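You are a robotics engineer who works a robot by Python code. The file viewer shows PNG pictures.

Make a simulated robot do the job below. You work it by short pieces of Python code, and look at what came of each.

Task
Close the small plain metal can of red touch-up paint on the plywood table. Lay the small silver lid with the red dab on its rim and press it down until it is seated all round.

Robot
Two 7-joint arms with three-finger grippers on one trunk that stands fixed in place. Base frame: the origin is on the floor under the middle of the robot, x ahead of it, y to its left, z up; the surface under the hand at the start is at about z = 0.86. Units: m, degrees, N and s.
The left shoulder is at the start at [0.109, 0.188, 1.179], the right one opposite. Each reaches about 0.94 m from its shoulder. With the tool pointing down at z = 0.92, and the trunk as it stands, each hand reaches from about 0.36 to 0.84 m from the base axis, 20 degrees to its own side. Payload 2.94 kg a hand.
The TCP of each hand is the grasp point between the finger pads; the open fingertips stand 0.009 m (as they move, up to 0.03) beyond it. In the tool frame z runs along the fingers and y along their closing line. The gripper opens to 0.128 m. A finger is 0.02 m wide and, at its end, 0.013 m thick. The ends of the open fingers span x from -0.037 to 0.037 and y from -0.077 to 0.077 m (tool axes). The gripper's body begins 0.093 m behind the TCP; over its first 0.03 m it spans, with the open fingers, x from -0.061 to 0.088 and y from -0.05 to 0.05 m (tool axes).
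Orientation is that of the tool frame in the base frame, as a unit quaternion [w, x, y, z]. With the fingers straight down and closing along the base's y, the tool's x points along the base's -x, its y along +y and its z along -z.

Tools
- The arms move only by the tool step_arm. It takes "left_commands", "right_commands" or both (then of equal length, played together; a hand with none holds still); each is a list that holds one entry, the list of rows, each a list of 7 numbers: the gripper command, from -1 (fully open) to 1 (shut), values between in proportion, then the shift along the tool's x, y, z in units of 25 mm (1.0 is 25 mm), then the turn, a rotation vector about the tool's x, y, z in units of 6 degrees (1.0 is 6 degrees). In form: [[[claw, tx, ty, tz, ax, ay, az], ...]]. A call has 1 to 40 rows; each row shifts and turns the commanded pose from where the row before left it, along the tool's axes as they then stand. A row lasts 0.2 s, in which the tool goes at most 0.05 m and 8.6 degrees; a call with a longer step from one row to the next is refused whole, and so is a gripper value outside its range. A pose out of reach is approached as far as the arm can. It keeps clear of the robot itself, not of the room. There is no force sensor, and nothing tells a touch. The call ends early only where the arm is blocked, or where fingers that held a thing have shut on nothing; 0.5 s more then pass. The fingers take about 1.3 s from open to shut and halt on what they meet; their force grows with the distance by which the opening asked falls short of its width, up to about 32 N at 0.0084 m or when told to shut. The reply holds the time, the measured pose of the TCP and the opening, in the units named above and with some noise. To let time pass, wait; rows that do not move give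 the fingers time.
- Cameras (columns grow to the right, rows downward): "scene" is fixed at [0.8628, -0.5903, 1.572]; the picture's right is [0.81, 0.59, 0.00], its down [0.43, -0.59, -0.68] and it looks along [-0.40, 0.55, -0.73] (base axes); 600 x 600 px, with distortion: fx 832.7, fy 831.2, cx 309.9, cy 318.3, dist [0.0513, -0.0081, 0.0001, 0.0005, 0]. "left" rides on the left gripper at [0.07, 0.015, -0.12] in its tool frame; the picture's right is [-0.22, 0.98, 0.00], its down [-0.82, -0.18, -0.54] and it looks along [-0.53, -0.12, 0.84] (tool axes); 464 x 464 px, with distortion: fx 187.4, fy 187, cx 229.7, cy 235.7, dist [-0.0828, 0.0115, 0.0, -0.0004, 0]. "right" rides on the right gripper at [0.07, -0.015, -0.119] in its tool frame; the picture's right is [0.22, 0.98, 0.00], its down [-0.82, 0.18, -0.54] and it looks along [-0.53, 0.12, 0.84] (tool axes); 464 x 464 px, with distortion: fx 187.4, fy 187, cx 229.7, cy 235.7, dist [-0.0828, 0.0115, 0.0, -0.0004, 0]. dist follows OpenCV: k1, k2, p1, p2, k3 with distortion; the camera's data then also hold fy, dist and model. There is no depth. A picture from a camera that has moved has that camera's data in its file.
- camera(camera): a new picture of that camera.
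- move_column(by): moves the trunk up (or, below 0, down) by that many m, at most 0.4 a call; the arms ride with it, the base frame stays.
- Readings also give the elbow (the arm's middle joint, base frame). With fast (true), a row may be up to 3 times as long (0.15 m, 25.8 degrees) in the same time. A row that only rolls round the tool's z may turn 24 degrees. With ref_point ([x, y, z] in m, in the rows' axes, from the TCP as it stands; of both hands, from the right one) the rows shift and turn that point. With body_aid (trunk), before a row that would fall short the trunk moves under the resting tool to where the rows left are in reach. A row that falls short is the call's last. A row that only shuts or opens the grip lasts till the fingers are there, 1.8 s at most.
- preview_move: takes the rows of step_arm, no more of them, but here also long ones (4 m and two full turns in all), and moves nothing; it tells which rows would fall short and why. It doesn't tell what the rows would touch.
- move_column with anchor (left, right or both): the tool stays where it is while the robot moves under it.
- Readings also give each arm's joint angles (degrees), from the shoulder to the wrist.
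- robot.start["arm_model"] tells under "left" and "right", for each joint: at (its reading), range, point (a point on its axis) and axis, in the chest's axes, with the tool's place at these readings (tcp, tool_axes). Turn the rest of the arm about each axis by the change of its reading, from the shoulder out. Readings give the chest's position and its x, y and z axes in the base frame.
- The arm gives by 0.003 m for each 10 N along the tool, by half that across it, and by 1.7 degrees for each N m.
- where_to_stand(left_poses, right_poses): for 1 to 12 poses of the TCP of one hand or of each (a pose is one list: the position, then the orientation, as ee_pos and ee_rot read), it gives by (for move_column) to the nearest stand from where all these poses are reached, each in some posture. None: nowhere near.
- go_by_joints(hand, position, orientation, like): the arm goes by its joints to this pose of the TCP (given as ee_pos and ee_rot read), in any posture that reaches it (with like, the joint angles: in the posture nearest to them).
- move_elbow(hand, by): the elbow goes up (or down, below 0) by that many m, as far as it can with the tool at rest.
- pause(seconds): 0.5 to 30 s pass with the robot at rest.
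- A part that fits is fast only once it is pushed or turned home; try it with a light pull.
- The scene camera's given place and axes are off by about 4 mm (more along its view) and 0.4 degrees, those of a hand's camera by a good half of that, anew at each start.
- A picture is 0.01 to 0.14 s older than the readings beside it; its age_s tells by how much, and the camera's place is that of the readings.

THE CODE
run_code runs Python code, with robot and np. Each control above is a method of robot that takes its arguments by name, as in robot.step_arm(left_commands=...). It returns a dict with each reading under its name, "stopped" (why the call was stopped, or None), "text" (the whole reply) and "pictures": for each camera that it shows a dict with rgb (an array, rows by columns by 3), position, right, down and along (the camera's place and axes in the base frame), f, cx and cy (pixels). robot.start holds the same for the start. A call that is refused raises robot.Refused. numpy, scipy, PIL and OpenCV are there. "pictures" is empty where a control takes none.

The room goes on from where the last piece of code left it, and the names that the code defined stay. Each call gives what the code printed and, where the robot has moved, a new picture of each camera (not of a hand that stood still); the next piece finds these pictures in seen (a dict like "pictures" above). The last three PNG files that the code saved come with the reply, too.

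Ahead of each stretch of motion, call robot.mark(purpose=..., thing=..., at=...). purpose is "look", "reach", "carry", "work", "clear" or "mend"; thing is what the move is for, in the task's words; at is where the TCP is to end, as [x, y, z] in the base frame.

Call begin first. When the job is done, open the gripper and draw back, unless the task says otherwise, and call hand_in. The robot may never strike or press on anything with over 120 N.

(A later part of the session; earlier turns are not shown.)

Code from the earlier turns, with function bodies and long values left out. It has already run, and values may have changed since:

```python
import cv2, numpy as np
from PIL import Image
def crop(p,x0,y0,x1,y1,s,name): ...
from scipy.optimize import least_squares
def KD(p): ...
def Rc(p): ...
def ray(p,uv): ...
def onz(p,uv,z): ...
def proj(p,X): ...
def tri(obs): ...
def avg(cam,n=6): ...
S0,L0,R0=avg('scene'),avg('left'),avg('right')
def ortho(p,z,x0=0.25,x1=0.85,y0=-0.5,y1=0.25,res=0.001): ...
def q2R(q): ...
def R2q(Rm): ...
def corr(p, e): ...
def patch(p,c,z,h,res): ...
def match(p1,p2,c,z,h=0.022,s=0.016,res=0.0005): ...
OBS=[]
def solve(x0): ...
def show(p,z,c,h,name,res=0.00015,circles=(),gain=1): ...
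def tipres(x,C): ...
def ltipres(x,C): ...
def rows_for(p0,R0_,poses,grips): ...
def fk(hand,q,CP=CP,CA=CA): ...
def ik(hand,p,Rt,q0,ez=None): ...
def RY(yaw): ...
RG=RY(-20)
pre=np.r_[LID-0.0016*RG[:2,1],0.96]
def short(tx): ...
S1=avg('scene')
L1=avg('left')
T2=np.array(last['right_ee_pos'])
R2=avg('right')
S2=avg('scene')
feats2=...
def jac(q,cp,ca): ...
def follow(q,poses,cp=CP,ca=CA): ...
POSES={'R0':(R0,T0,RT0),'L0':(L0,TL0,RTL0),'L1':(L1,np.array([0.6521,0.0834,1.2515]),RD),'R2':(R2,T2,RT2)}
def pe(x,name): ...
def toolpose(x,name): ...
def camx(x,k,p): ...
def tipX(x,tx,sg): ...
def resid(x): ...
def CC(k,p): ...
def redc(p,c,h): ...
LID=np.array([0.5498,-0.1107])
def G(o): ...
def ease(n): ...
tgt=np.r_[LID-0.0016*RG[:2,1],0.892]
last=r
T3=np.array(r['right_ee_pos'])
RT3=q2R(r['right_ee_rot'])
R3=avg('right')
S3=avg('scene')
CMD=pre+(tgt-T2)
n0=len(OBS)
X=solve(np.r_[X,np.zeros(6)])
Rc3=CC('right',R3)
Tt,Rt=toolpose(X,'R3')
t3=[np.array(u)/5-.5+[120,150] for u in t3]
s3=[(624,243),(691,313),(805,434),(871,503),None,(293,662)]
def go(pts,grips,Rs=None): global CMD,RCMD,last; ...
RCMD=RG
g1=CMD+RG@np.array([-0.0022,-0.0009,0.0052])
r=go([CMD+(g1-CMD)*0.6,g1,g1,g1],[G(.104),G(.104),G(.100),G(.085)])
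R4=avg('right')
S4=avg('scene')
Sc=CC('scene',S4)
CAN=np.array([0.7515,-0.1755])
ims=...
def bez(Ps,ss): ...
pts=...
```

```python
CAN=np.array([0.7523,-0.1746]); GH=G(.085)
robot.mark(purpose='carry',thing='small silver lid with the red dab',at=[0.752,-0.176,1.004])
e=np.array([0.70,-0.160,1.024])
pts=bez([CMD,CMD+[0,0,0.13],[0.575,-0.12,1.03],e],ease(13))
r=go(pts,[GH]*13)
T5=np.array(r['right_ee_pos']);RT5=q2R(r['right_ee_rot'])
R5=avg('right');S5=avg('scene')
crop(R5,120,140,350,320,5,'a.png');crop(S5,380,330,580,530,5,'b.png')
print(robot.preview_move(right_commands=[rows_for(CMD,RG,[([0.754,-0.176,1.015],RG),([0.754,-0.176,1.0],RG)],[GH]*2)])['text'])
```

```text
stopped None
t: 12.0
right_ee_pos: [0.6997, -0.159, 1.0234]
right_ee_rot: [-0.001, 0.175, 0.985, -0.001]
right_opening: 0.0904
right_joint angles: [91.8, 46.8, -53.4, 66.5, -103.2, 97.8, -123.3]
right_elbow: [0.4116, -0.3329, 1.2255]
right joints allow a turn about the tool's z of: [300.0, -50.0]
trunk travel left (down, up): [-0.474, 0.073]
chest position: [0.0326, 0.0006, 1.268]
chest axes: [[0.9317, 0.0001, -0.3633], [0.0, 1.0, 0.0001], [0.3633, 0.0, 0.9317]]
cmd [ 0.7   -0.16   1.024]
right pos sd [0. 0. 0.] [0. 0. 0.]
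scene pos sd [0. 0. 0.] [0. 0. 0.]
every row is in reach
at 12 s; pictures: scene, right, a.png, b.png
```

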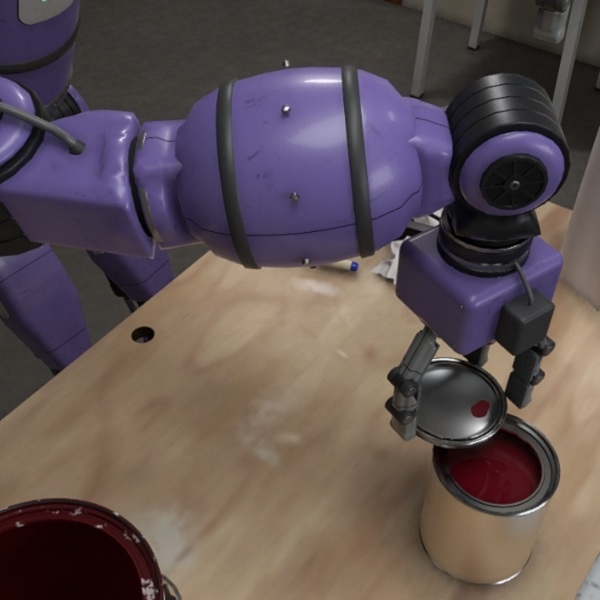

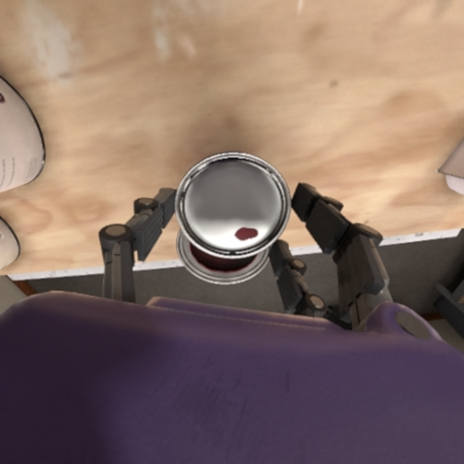

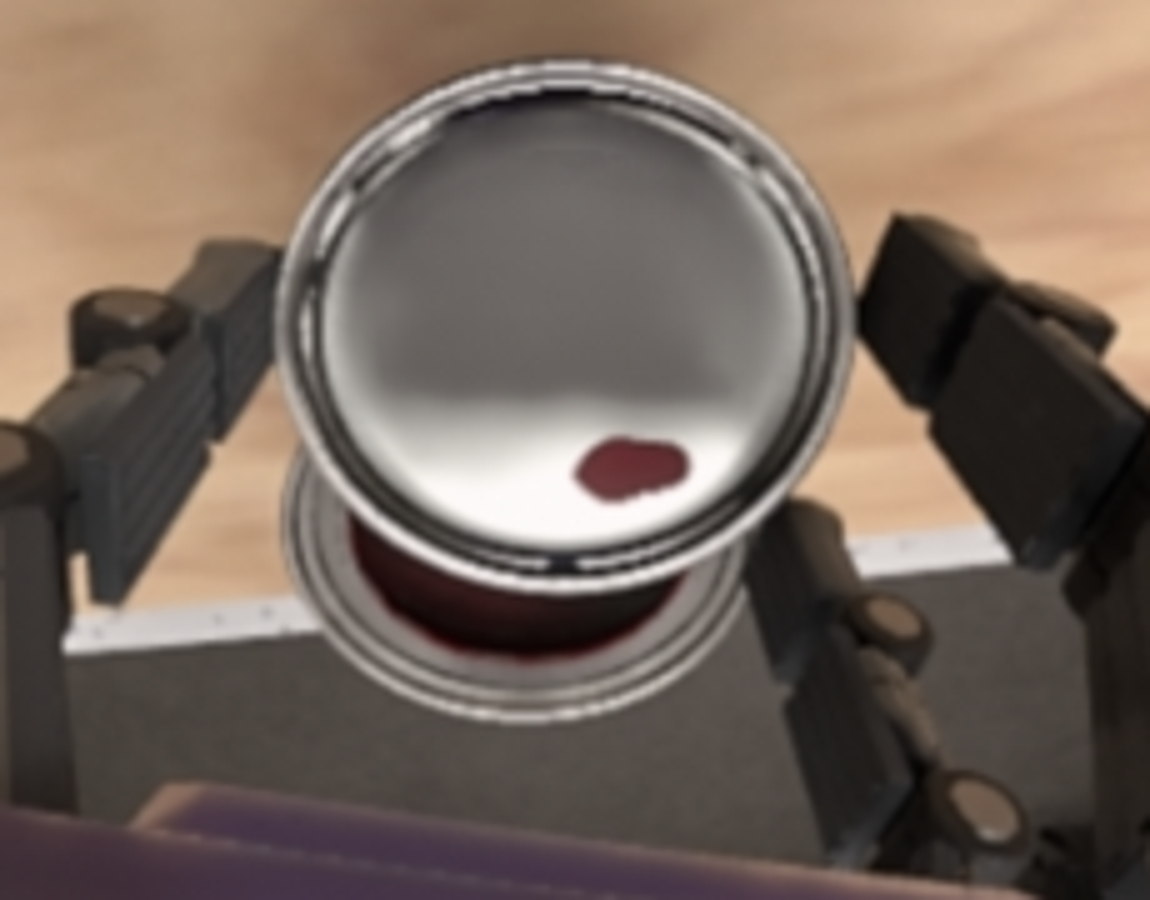

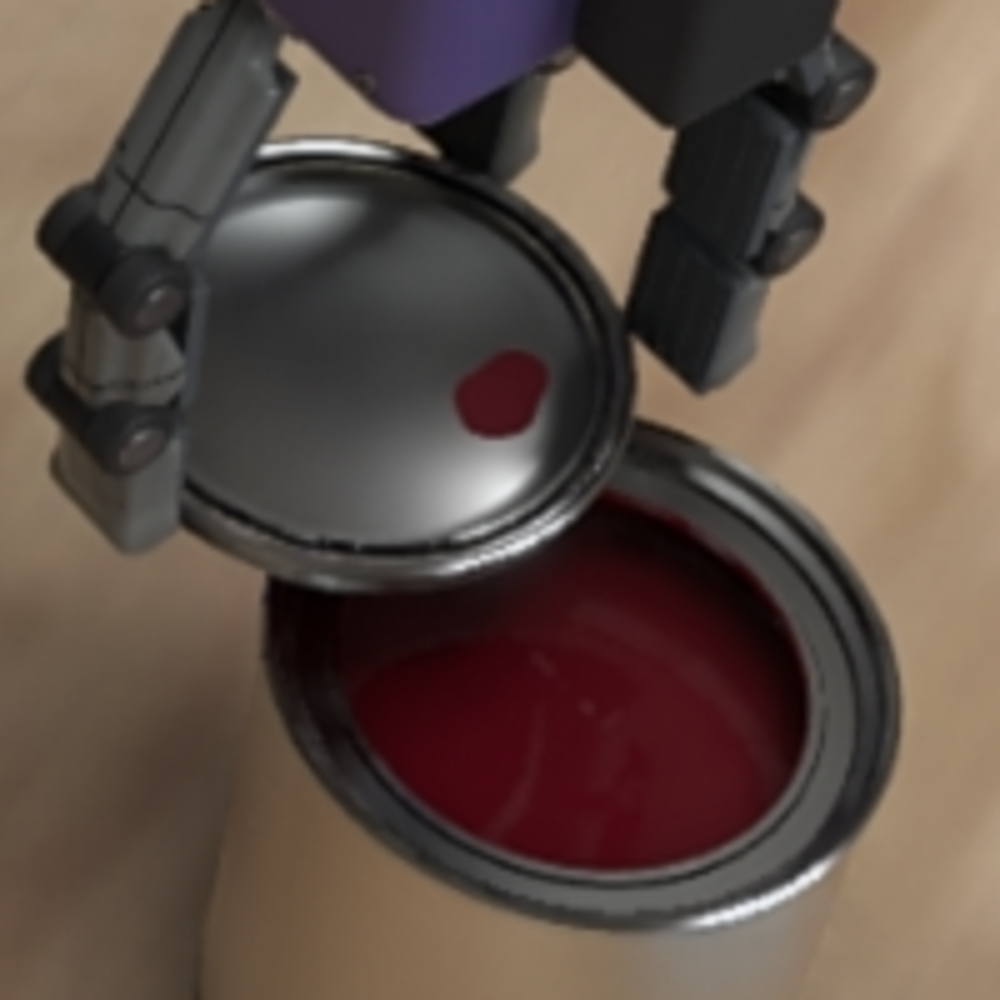

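```python
POSES['R5']=(R5,T5,RT5)
n0=len(OBS)
for c,h in feats2+[((0.70,-0.28),.025),((0.70,-0.02),.025),((0.60,-0.3),.025),((0.62,-0.08),.02)]:
    d,sc=match(S0,R5,c,0.857,h)
    if d is not None and sc>0.93:
        OBS.append(('scene',S0,proj(S0,[c[0],c[1],0.857])[0],'right',R5,proj(R5,[c[0]+d[0],c[1]+d[1],0.857])[0]))
print(len(OBS)-n0)
X=solve(np.r_[X,np.zeros(6)])
Sc=CC('scene',S5);Rc5=CC('right',R5);Tt,Rt=toolpose(X,'R5');print('TCP',Tt,'cmd',CMD)
dab5,e=tri([(Sc,redc(S5,(480,408),12)),(Rc5,redc(R5,(246,233),14))]);print('dab',dab5,e)
LC=dab5+np.r_[LID,0.8664]-np.array([0.57398,-0.10122,0.8618]);print('lid c',LC,'in tool',(LC-Tt)@Rt)
Image.fromarray(np.hstack([show(p,LC[2],LC,0.06,None,0.00017,[(LC[0],LC[1],0.0468)],1.3) for p in (Sc,Rc5)])).save('a.png')
Image.fromarray(np.hstack([show(p,0.9787,CAN,0.06,None,0.00017,[(CAN[0],CAN[1],0.0517)],1.3) for p in (Sc,Rc5)])).save('b.png')
for z in (1.015,1.02,1.025,1.03,1.04):
    print(z,robot.preview_move(right_commands=[rows_for(CMD,RG,[([0.754,-0.176,1.012],RG),([0.754,-0.176,1.0],RG),([0.754,-0.176,z],RG)],[GH]*3)])['text'])
```

```text
9
scene [-0.3  4.4 11.5] [ 0.77 -0.   -0.21] sd [1.1 0.9 1.2] [0.05 0.07 0.06]
left [-1.2  2.8  2.3] [-0.04  0.1   0.19] sd [0.3 0.5 0.8] [0.08 0.08 0.08]
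right [-1.5  2.9  2.9] [-0.05  0.13 -0.26] sd [0.3 0.5 0.7] [0.09 0.08 0.08]
rest [ 8.594e-01  7.000e-04 -1.000e-04 -1.000e-04 -5.000e-04 -5.000e-04
  1.400e-03  5.000e-04  2.000e-04 -3.000e-04  1.000e-04  0.000e+00
 -1.000e-04 -0.000e+00 -1.700e-03  6.000e-04  8.000e-04  2.000e-04
  1.400e-03 -1.000e-04  9.000e-04  5.000e-04  2.000e-04  5.000e-04
 -0.000e+00 -7.000e-04  8.000e-04  1.000e-04 -6.000e-04  3.000e-04
 -2.000e-04 -2.000e-04 -3.000e-04 -9.000e-04  1.000e-04 -4.000e-04
 -8.000e-04  7.000e-04 -8.000e-04] [0.0008 0.0002 0.0007 0.0004 0.0004 0.0004 0.0012 0.0012 0.001  0.0004
 0.0004 0.0004 0.0011 0.0012 0.0012 0.0005 0.0005 0.0004 0.0012 0.0011
 0.0011 0.0003 0.0003 0.0004 0.0012 0.0013 0.0012 0.0004 0.0004 0.0004
 0.0014 0.0014 0.0014 0.0004 0.0004 0.0004 0.0012 0.0014 0.001 ] rms 0.9324113011016145
TCP [ 0.6988267  -0.15892293  1.02304088] cmd [ 0.7   -0.16   1.024]
dab [ 0.72207708 -0.15003887  0.99892479] [array([ 0.1, -0. ]), array([-0.1, -0. ])]
lid c [ 0.69789708 -0.15951887  1.00352479] in tool [ 0.00062681 -0.00081627  0.01952019]
1.015 every row is in reach
1.02 every row is in reach
1.025 every row is in reach
1.03 every row is in reach
1.04 every row is in reach
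at 12 s; pictures: scene, a.png, b.png
```

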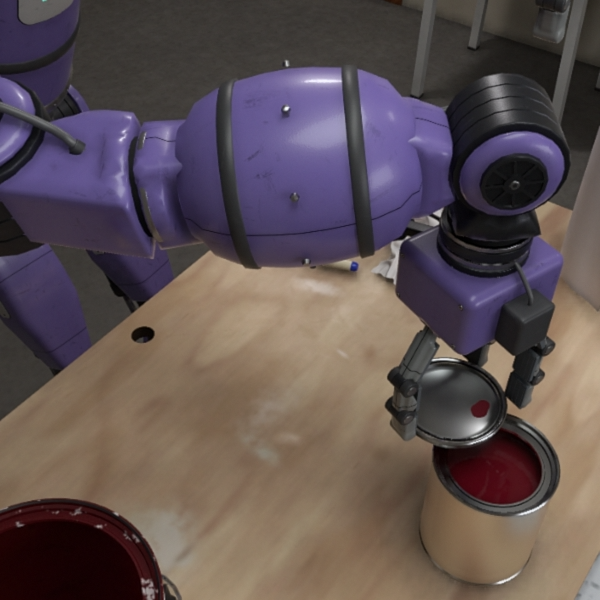

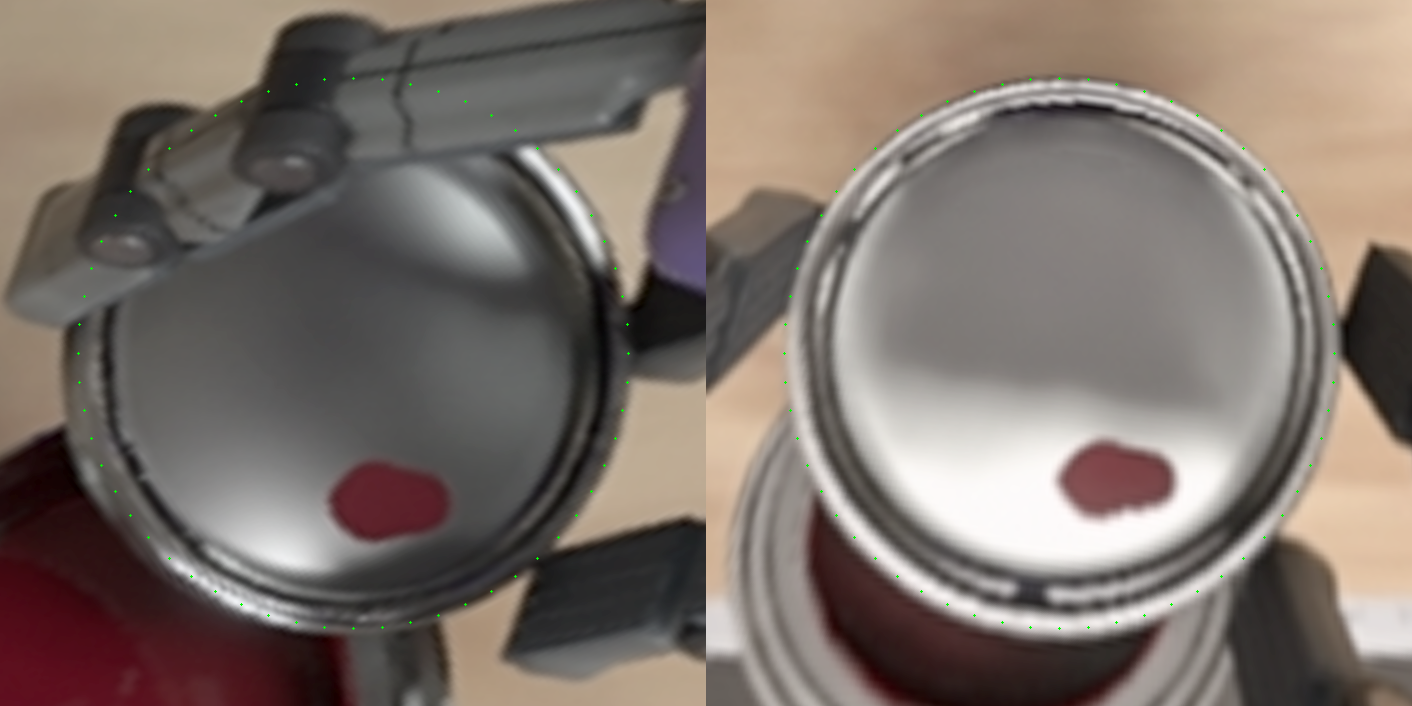

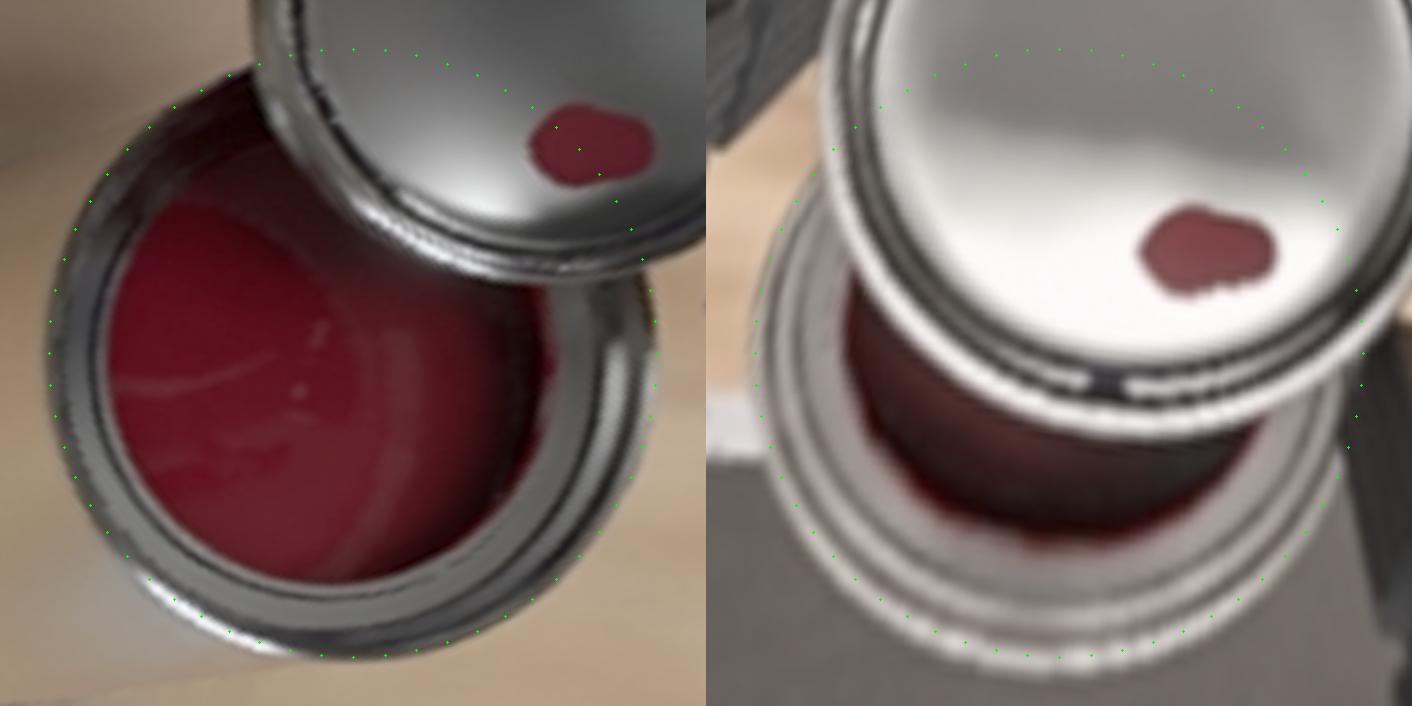

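```python
from scipy.ndimage import map_coordinates,gaussian_filter1d
def polar(p,c,z,r0,r1,angs,dr=0.0001):
    rs=np.arange(r0,r1,dr);A,Rr=np.meshgrid(np.radians(angs),rs)
    uv=proj(p,np.c_[(c[0]+Rr*np.cos(A)).ravel(),(c[1]+Rr*np.sin(A)).ravel(),np.full(A.size,z)]).reshape(*A.shape,2).astype(np.float32)
    return cv2.remap(p['rgb'],uv[...,0],uv[...,1],cv2.INTER_CUBIC),rs,uv
def polim(items,name,r0=0.036,r1=0.060):
    ims=[]
    for p,c,z in items:
        im,rs,_=polar(p,c,z,r0,r1,np.arange(-180,180,0.25)); im=(255*(im/255.)**0.8).astype(np.uint8).copy()
        for rr in (0.040,0.045,0.05,0.055): im[int(round((rr-r0)/0.0001)),::8]=(0,255,0)
        im[::6,::120]=(0,255,255); im[-2:]=0; ims.append(im)
    Image.fromarray(np.vstack(ims)).save(name)
polim([(CC('scene',S4),CAN,0.98),(Rc5,CAN,0.98),(CC('left',L1),CAN,0.98),(CC('left',L0),CAN,0.98)],'a.png')
polim([(Sc,LC,LC[2]),(Rc5,LC,LC[2]),(CC('scene',S1),LID,0.8664),(CC('right',R3),LID,0.8664)],'b.png')
```

```text
at 12 s; pictures: a.png, b.png
```

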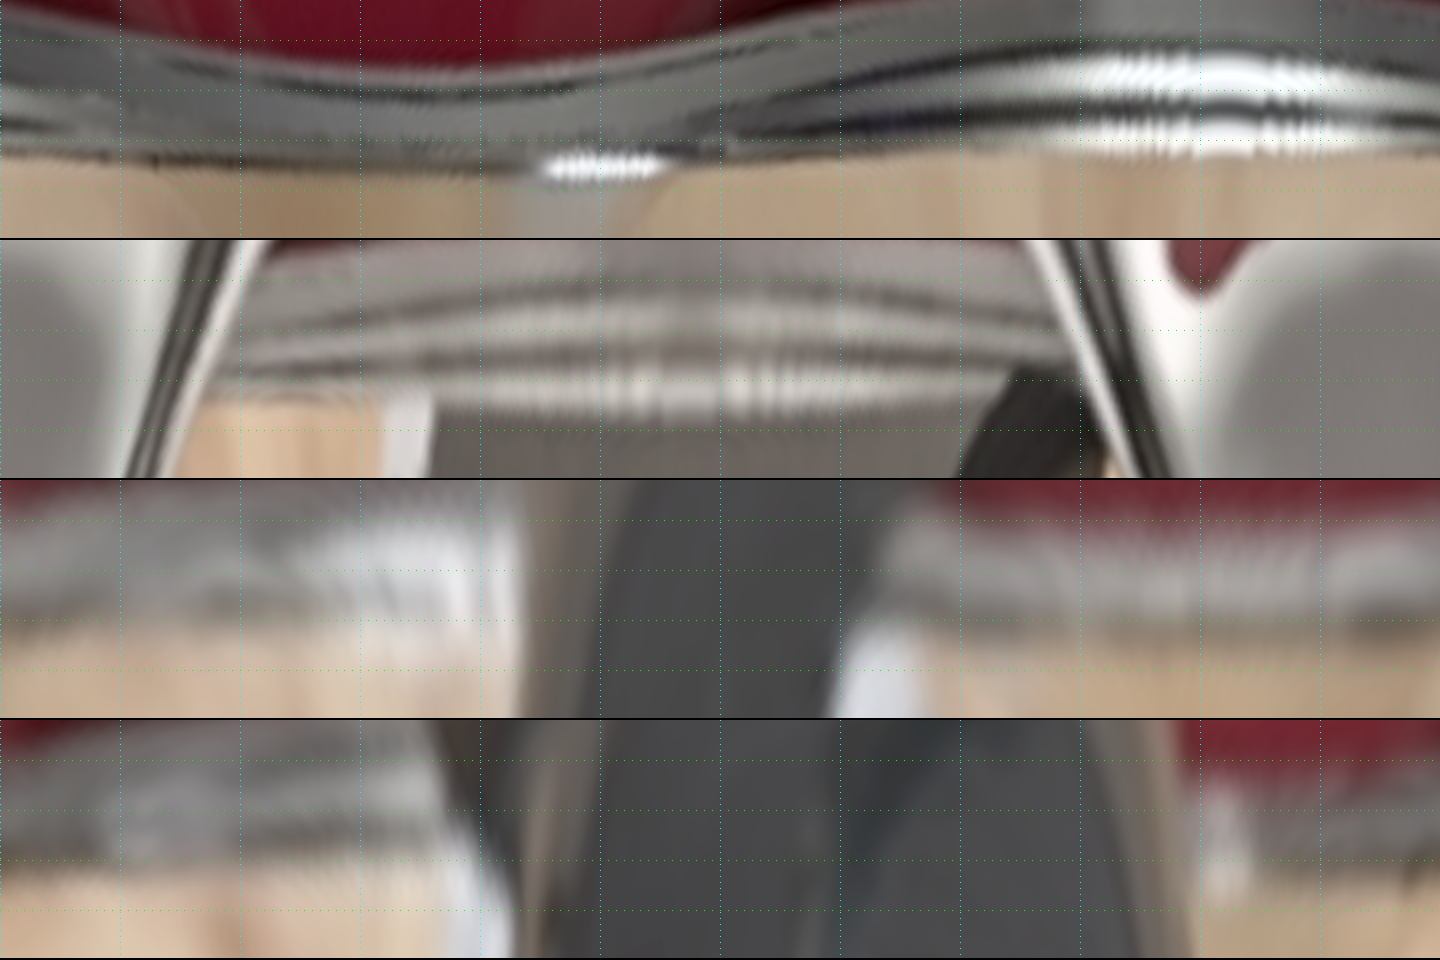

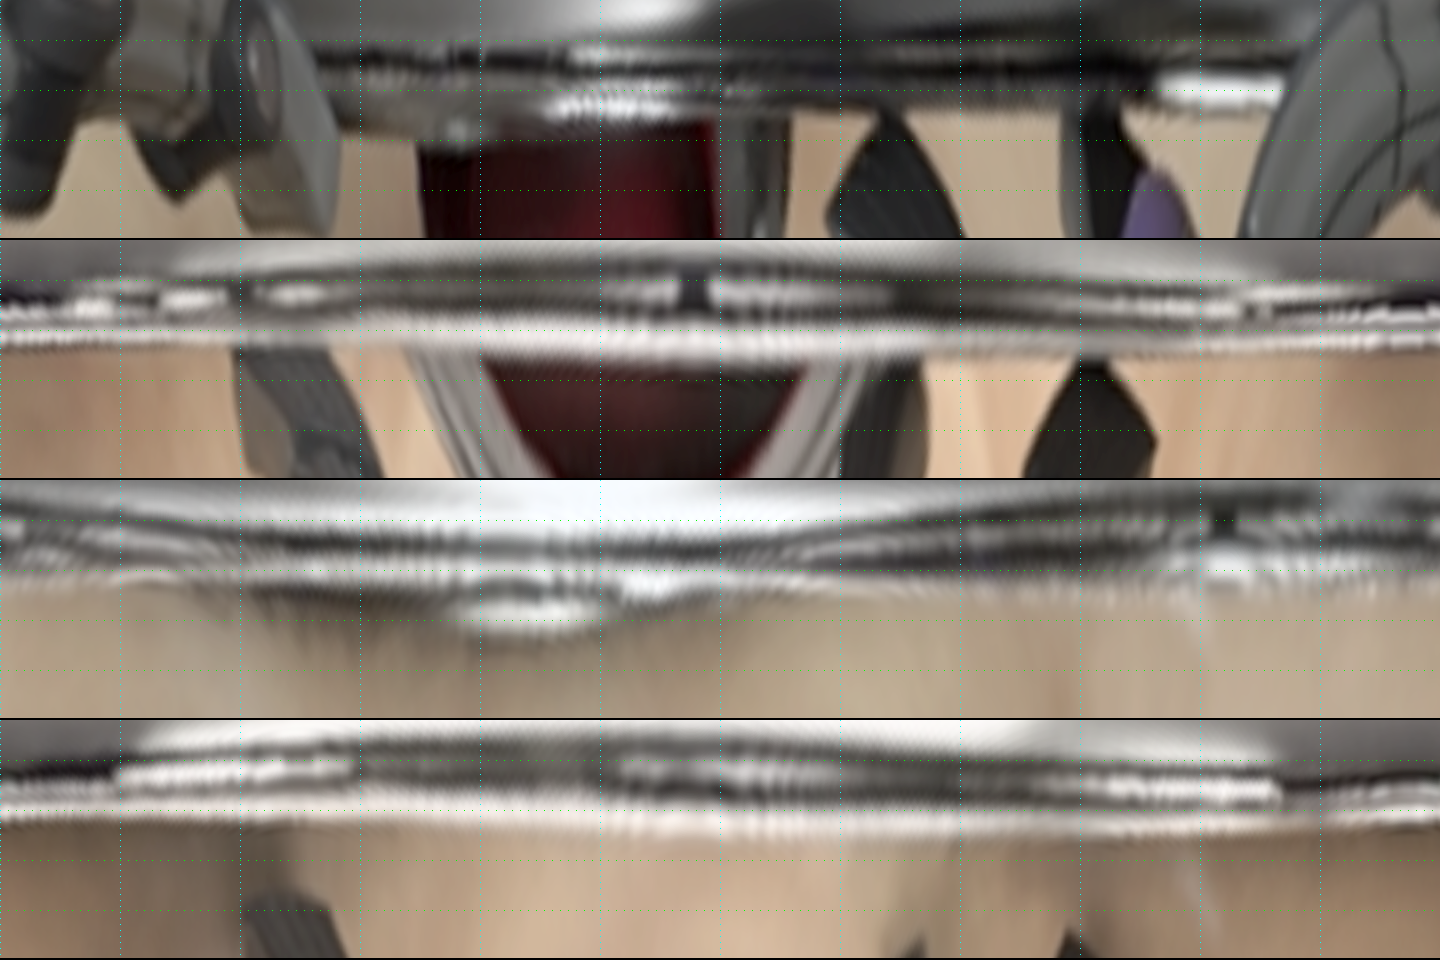

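```python
d=np.array([0.0549,-0.0160,-0.011])
e=CMD+d+np.array([-0.0003,0.0005,0])
robot.mark(purpose='carry',thing='small silver lid with the red dab',at=[float(e[0]),float(e[1]),1.005])
pts=bez([CMD,CMD+[0.04,-0.0117,-0.002],e],ease(6))
r=go(pts,[GH]*6)
T6=np.array(r['right_ee_pos']);RT6=q2R(r['right_ee_rot'])
R6=avg('right');S6=avg('scene')
def addpose(name,Rp,T,RT):
    global X
    POSES[name]=(Rp,T,RT);n0=len(OBS)
    for c,h in feats2+[((0.70,-0.28),.025),((0.70,-0.02),.025),((0.60,-0.3),.025),((0.62,-0.08),.02),((0.74,-0.31),.025),((0.68,-0.07),.02),((0.68,-0.34),.025)]:
        d,sc=match(S0,Rp,c,0.857,h)
        if d is not None and sc>0.93:
            OBS.append(('scene',S0,proj(S0,[c[0],c[1],0.857])[0],'right',Rp,proj(Rp,[c[0]+d[0],c[1]+d[1],0.857])[0]))
    s=least_squares(resid,np.r_[X,np.zeros(6)],x_scale=0.001,loss='soft_l1',f_scale=2);X=s.x
    print('matches',len(OBS)-n0,'table',X[18].round(4),'TCP',toolpose(X,name)[0].round(4))
addpose('R6',R6,T6,RT6)
Sc=CC('scene',S6);Rc6=CC('right',R6)
u=proj(Sc,dab5+d)[0].round().astype(int)
dab6,er=tri([(Sc,redc(S6,u,12)),(Rc6,redc(R6,(246,233),14))]);print('dab',dab6,er)
LC6=dab6+np.r_[LID,0.8664]-np.array([0.57398,-0.10122,0.8618]);print('lid c',LC6)
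CAN=np.array([0.7530,-0.1754])
Image.fromarray(np.hstack([show(p,0.98,CAN,0.065,None,0.00018,[(CAN[0],CAN[1],0.052)],1.3) for p in (Sc,Rc6)])).save('a.png')
polim([(Sc,CAN,0.98),(Rc6,CAN,0.98),(Sc,CAN,LC6[2]+0.0005),(Rc6,CAN,LC6[2]+0.0005)],'b.png')
crop(S6,410,360,600,540,5,'c.png')
```

```text
stopped None
t: 13.6
right_ee_pos: [0.7542, -0.1755, 1.0127]
right_ee_rot: [0.0, 0.174, 0.985, 0.0]
right_opening: 0.0904
right_joint angles: [97.3, 38.9, -55.9, 43.2, -105.0, 94.0, -136.7]
right_elbow: [0.4332, -0.2792, 1.2393]
right joints allow a turn about the tool's z of: [310.0, -30.0]
trunk travel left (down, up): [-0.474, 0.073]
chest position: [0.0328, 0.0008, 1.268]
chest axes: [[0.9316, 0.0, -0.3634], [0.0, 1.0, 0.0], [0.3634, 0.0, 0.9316]]
cmd [ 0.7546 -0.1755  1.013 ]
right pos sd [0. 0. 0.] [0. 0. 0.]
scene pos sd [0. 0. 0.] [0. 0. 0.]
matches 4 table 0.8594 TCP [ 0.754  -0.175   1.0124]
dab [ 0.77700755 -0.16475501  0.9885606 ] [array([ 0., -0.]), array([-0., -0.])]
lid c [ 0.75282755 -0.17423501  0.9931606 ]
at 14 s; pictures: scene, right, a.png, b.png, c.png
```

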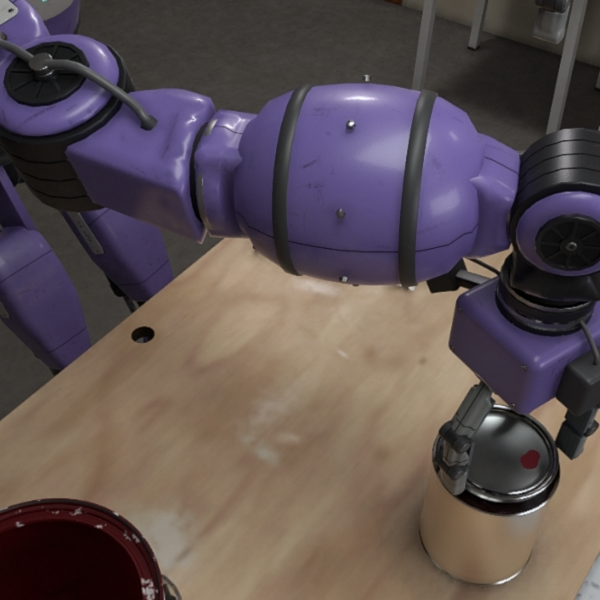

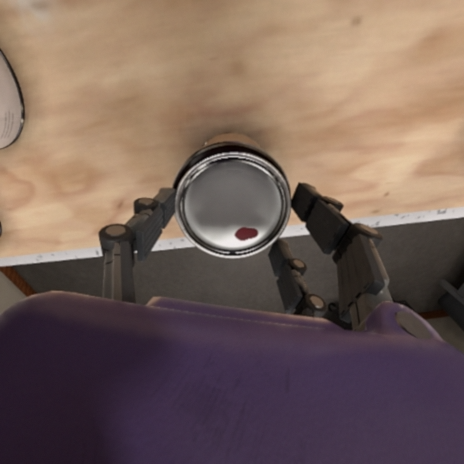

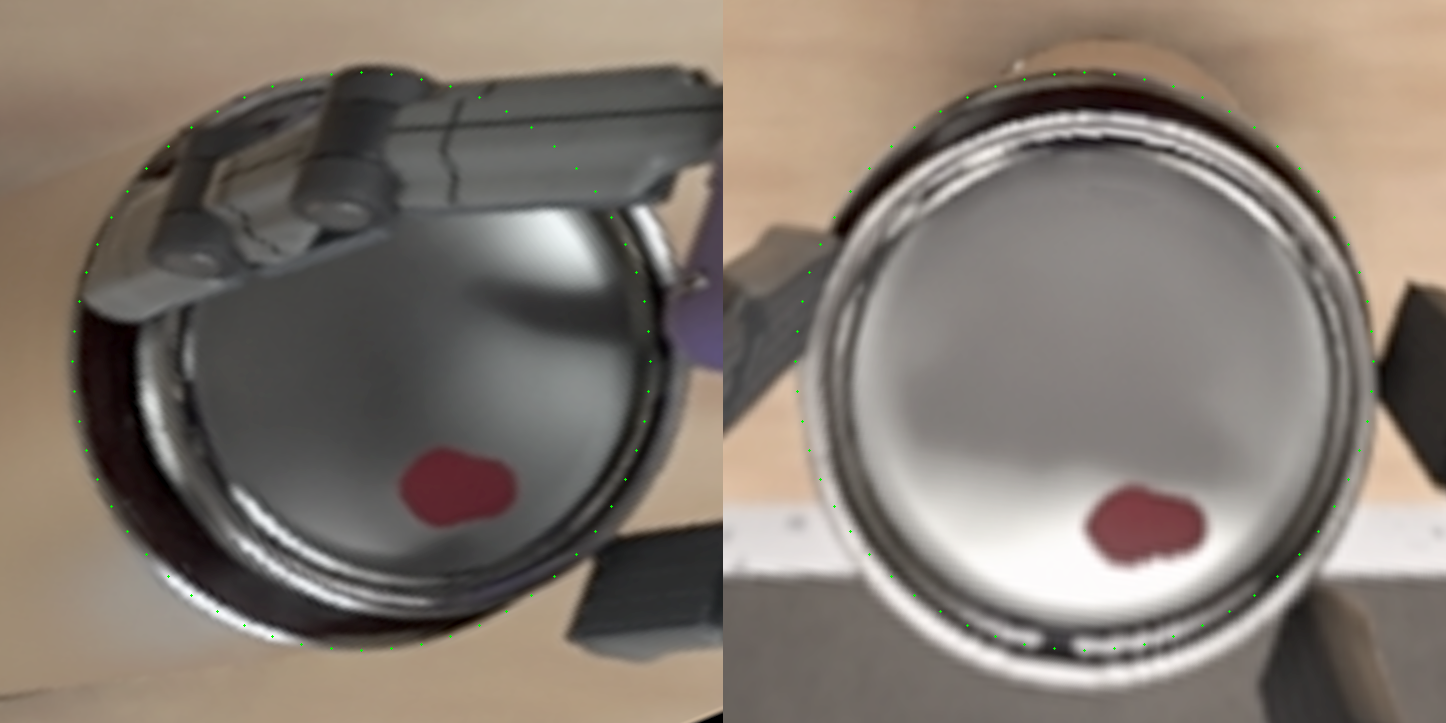

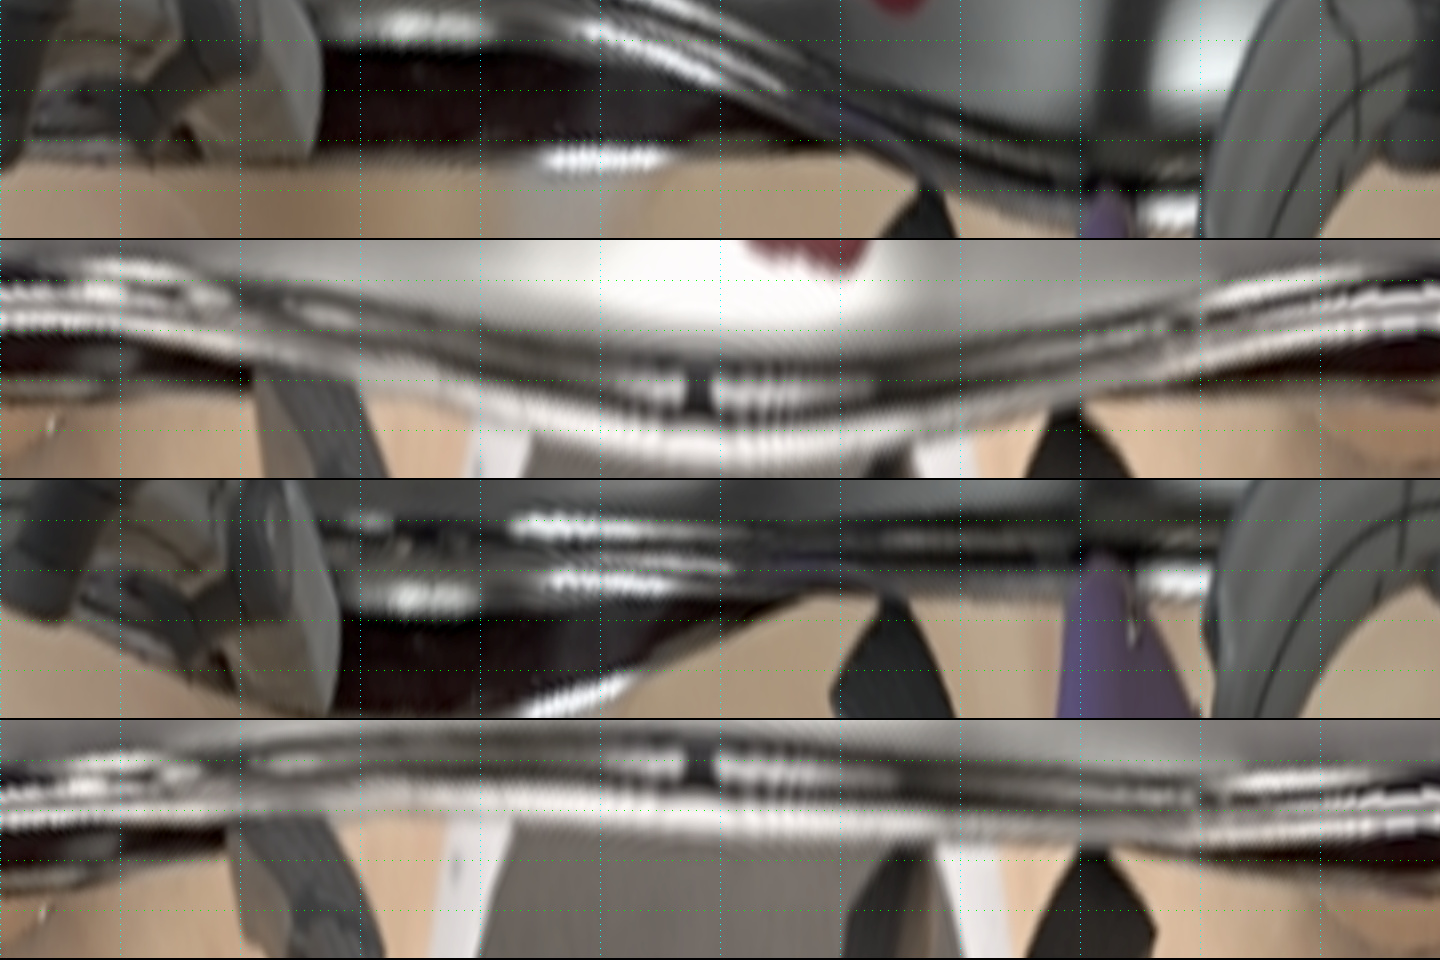

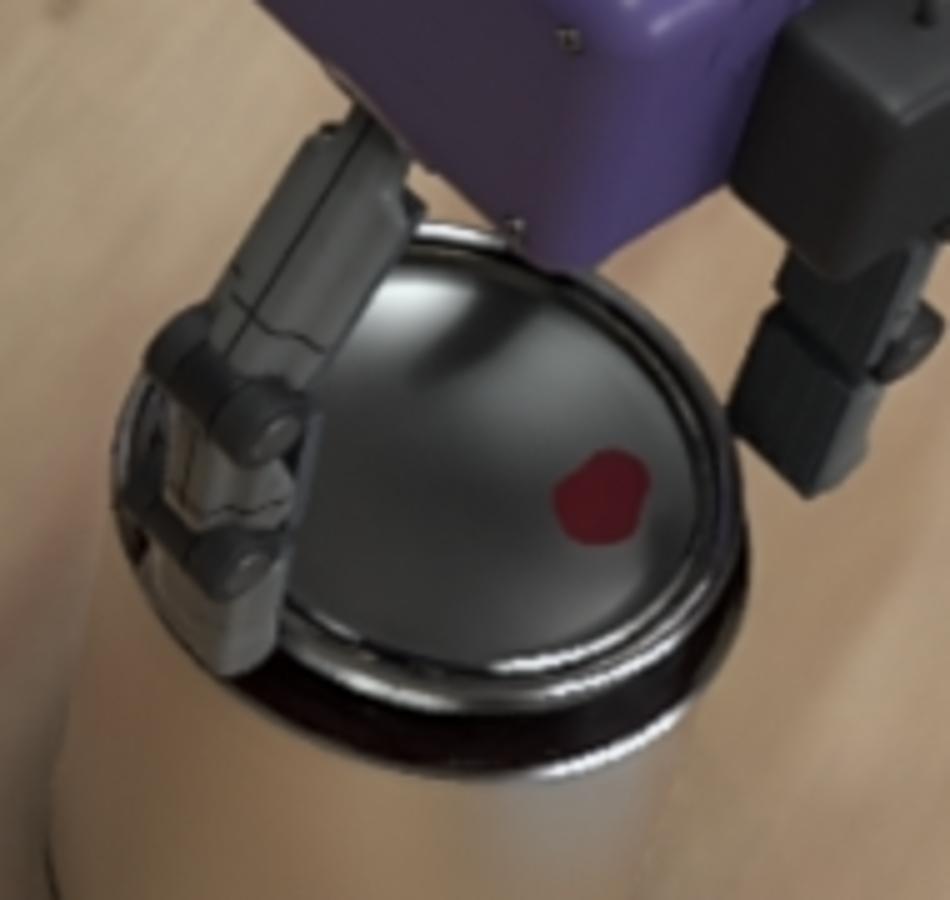

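```python
c0=CMD.copy()
e=c0+np.array([0.0,-0.0012,-0.0085])
robot.mark(purpose='carry',thing='small silver lid with the red dab',at=[float(a) for a in e])
r=go([c0+[0,-0.0010,-0.003],c0+[0,-0.0012,-0.0062],e],[GH]*3)
T7=np.array(r['right_ee_pos']);RT7=q2R(r['right_ee_rot'])
R7=avg('right');S7=avg('scene')
addpose('R7',R7,T7,RT7)
Sc=CC('scene',S7);Rc7=CC('right',R7)
OFF=np.r_[LID,0.8664]-np.array([0.57398,-0.10122,0.8618])
def dab(Sp,Rp,guess):
    Sc=CC('scene',Sp);Rcc=CC('right',Rp)
    u=proj(Sc,guess)[0];v=proj(Rcc,guess)[0]
    for i in range(2):
        u=redc(Sp,u.round().astype(int),13);v=redc(Rp,v.round().astype(int),14)
    D,er=tri([(Sc,u),(Rcc,v)]);print('dab',D.round(4),u.round(2),v.round(2),er,'lid c',(D+OFF).round(4));return D
dab7=dab(S7,R7,dab6+[0,-0.001,-0.008]);LC7=dab7+OFF
polim([(Sc,CAN,0.98),(Rc7,CAN,0.98),(Sc,CAN,LC7[2]+0.0005),(Rc7,CAN,LC7[2]+0.0005)],'b.png')
crop(R7,120,130,350,290,5,'a.png')
crop(S7,410,360,600,540,5,'c.png')
```

```text
stopped None
t: 14.5
right_ee_pos: [0.7551, -0.1748, 1.0044]
right_ee_rot: [-0.001, 0.175, 0.985, 0.0]
right_opening: 0.0904
right_joint angles: [96.9, 38.5, -56.1, 42.6, -105.2, 93.2, -137.1]
right_elbow: [0.4357, -0.2768, 1.2348]
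right joints allow a turn about the tool's z of: [310.0, -30.0]
trunk travel left (down, up): [-0.474, 0.073]
chest position: [0.0327, 0.0007, 1.2679]
chest axes: [[0.9316, 0.0, -0.3634], [0.0, 1.0, 0.0], [0.3634, 0.0, 0.9316]]
cmd [ 0.7546 -0.1767  1.0045]
right pos sd [0. 0. 0.] [0. 0. 0.]
scene pos sd [0. 0. 0.] [0. 0. 0.]
matches 4 table 0.8594 TCP [ 0.7547 -0.1747  1.0043]
dab [ 0.7777 -0.1654  0.9798] [528.06 466.22] [245.64 233.08] [array([ 0.2, -0.1]), array([-0.1, -0.1])] lid c [ 0.7535 -0.1749  0.9844]
at 14 s; pictures: scene, right, b.png, a.png, c.png
```

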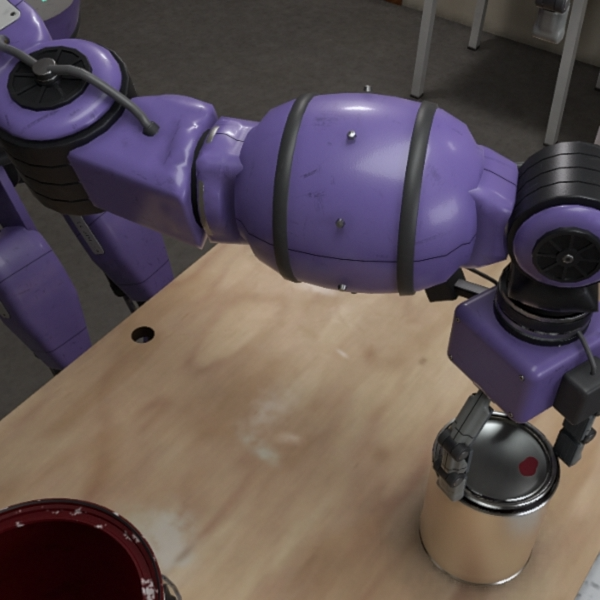

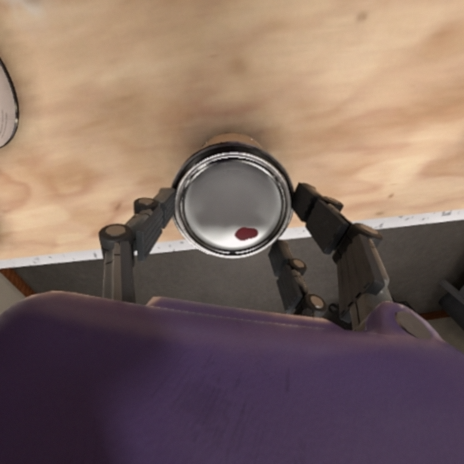

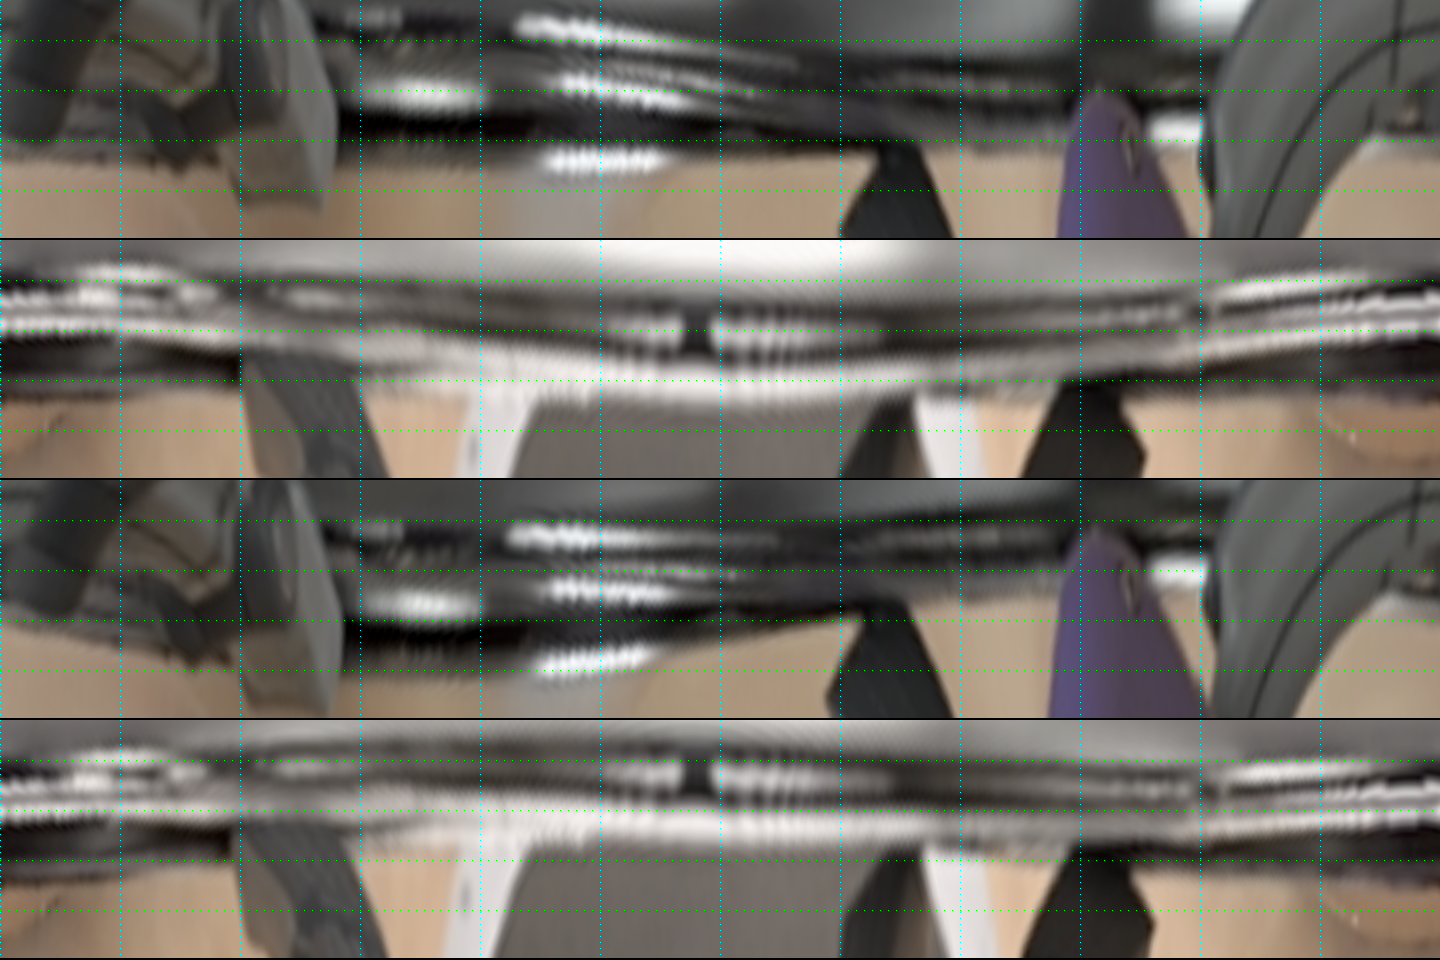

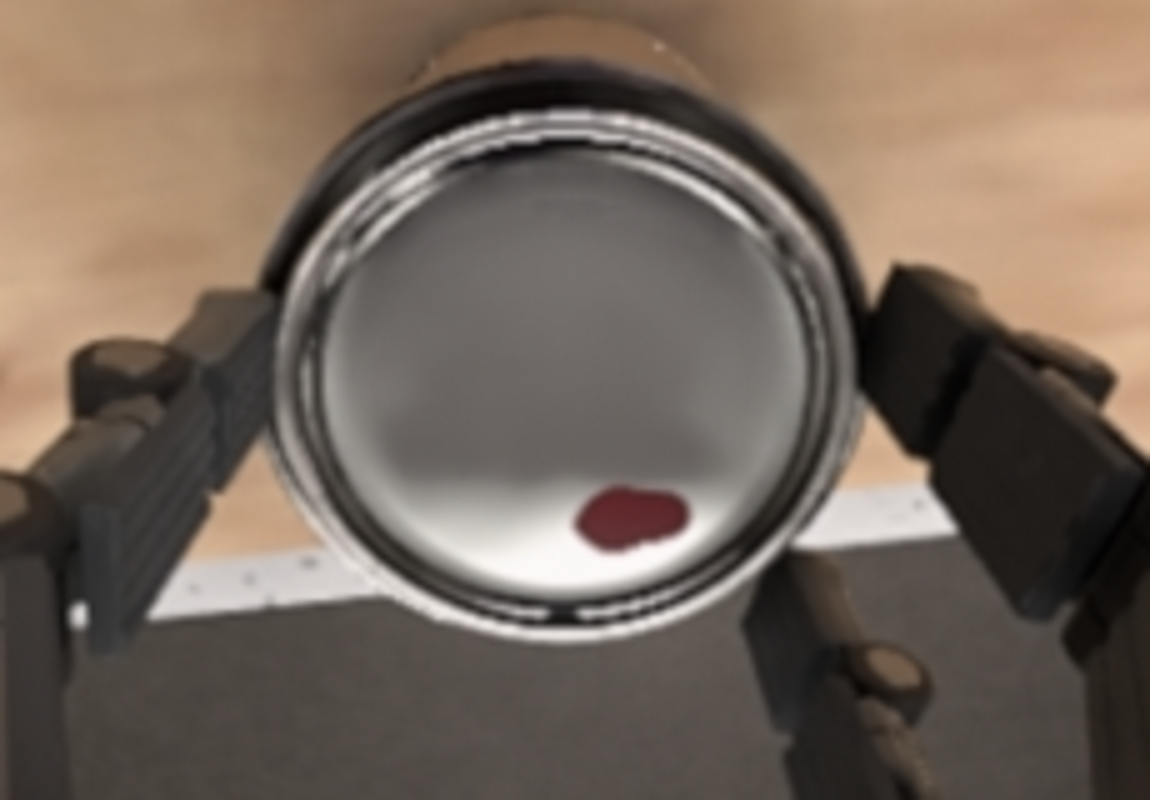

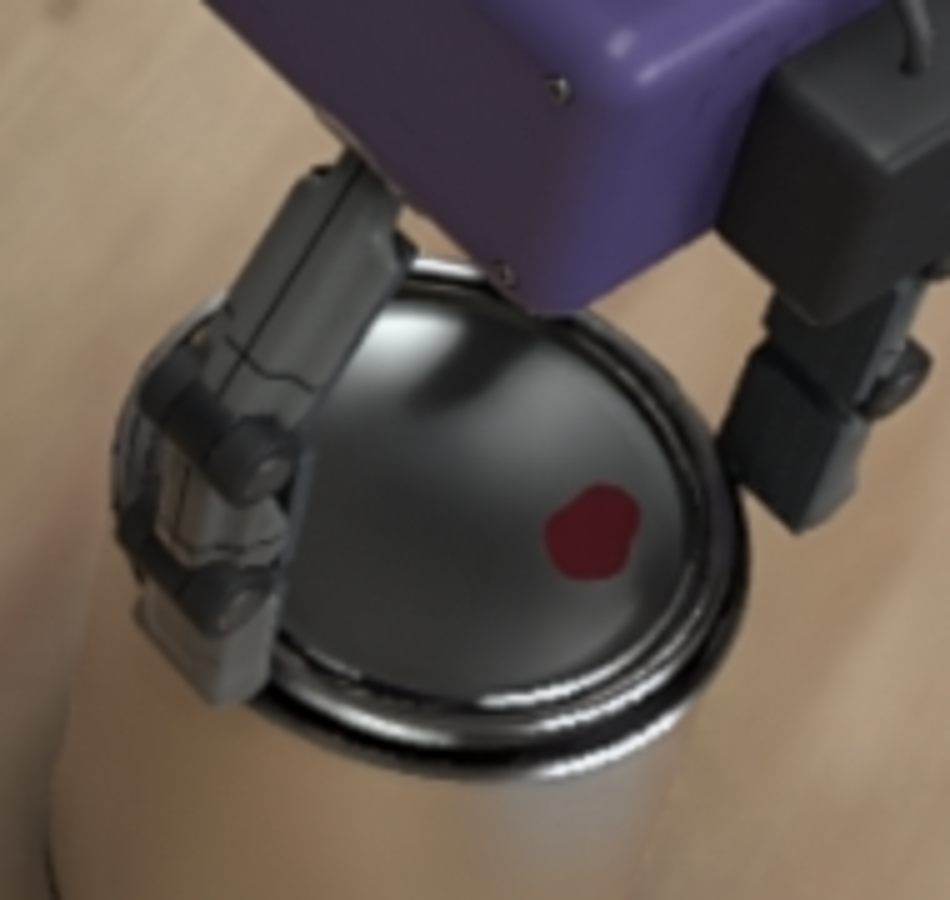

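```python
c0=CMD.copy()
up=np.array([0.7533,-0.1762,1.025])
pts=[c0,c0+(up-c0)*0.45,up];gr=[G(.103)]*3
print(robot.preview_move(right_commands=[rows_for(CMD,RG,[(p,RG) for p in pts+[up-[0,0,0.04],up+[0,0,0.01]]],gr+[1,1])])['text'])
robot.mark(purpose='clear',thing='small silver lid with the red dab',at=[float(a) for a in up])
r=go(pts,gr)
T8=np.array(r['right_ee_pos']);RT8=q2R(r['right_ee_rot'])
R8=avg('right');S8=avg('scene')
addpose('R8',R8,T8,RT8)
Sc=CC('scene',S8);Rc8=CC('right',R8)
dab8=dab(S8,R8,dab7);LC8=dab8+OFF
polim([(Sc,CAN,0.98),(Rc8,CAN,0.98),(Sc,CAN,LC8[2]+0.0005),(Rc8,CAN,LC8[2]+0.0005)],'b.png')
crop(R8,120,130,350,290,5,'a.png')
crop(S8,410,360,600,540,5,'c.png')
```

```text
every row is in reach
stopped None
t: 16.0
right_ee_pos: [0.754, -0.1769, 1.0235]
right_ee_rot: [0.0, 0.175, 0.985, -0.001]
right_opening: 0.1027
right_joint angles: [98.1, 39.6, -55.9, 43.9, -104.6, 94.9, -136.5]
right_elbow: [0.4333, -0.2816, 1.2426]
right joints allow a turn about the tool's z of: [310.0, -30.0]
trunk travel left (down, up): [-0.474, 0.073]
chest position: [0.0327, 0.0007, 1.2679]
chest axes: [[0.9316, 0.0, -0.3634], [0.0, 1.0, 0.0], [0.3634, 0.0, 0.9316]]
cmd [ 0.7533 -0.1762  1.025 ]
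right pos sd [0. 0. 0.] [0. 0. 0.]
scene pos sd [0. 0. 0.] [0. 0. 0.]
matches 5 table 0.8594 TCP [ 0.7538 -0.1766  1.0229]
dab [ 0.7765 -0.1647  0.9775] [526.68 466.34] [245.76 221.04] [array([ 0., -0.]), array([-0., -0.])] lid c [ 0.7524 -0.1741  0.9821]
at 16 s; pictures: scene, right, b.png, a.png, c.png
```

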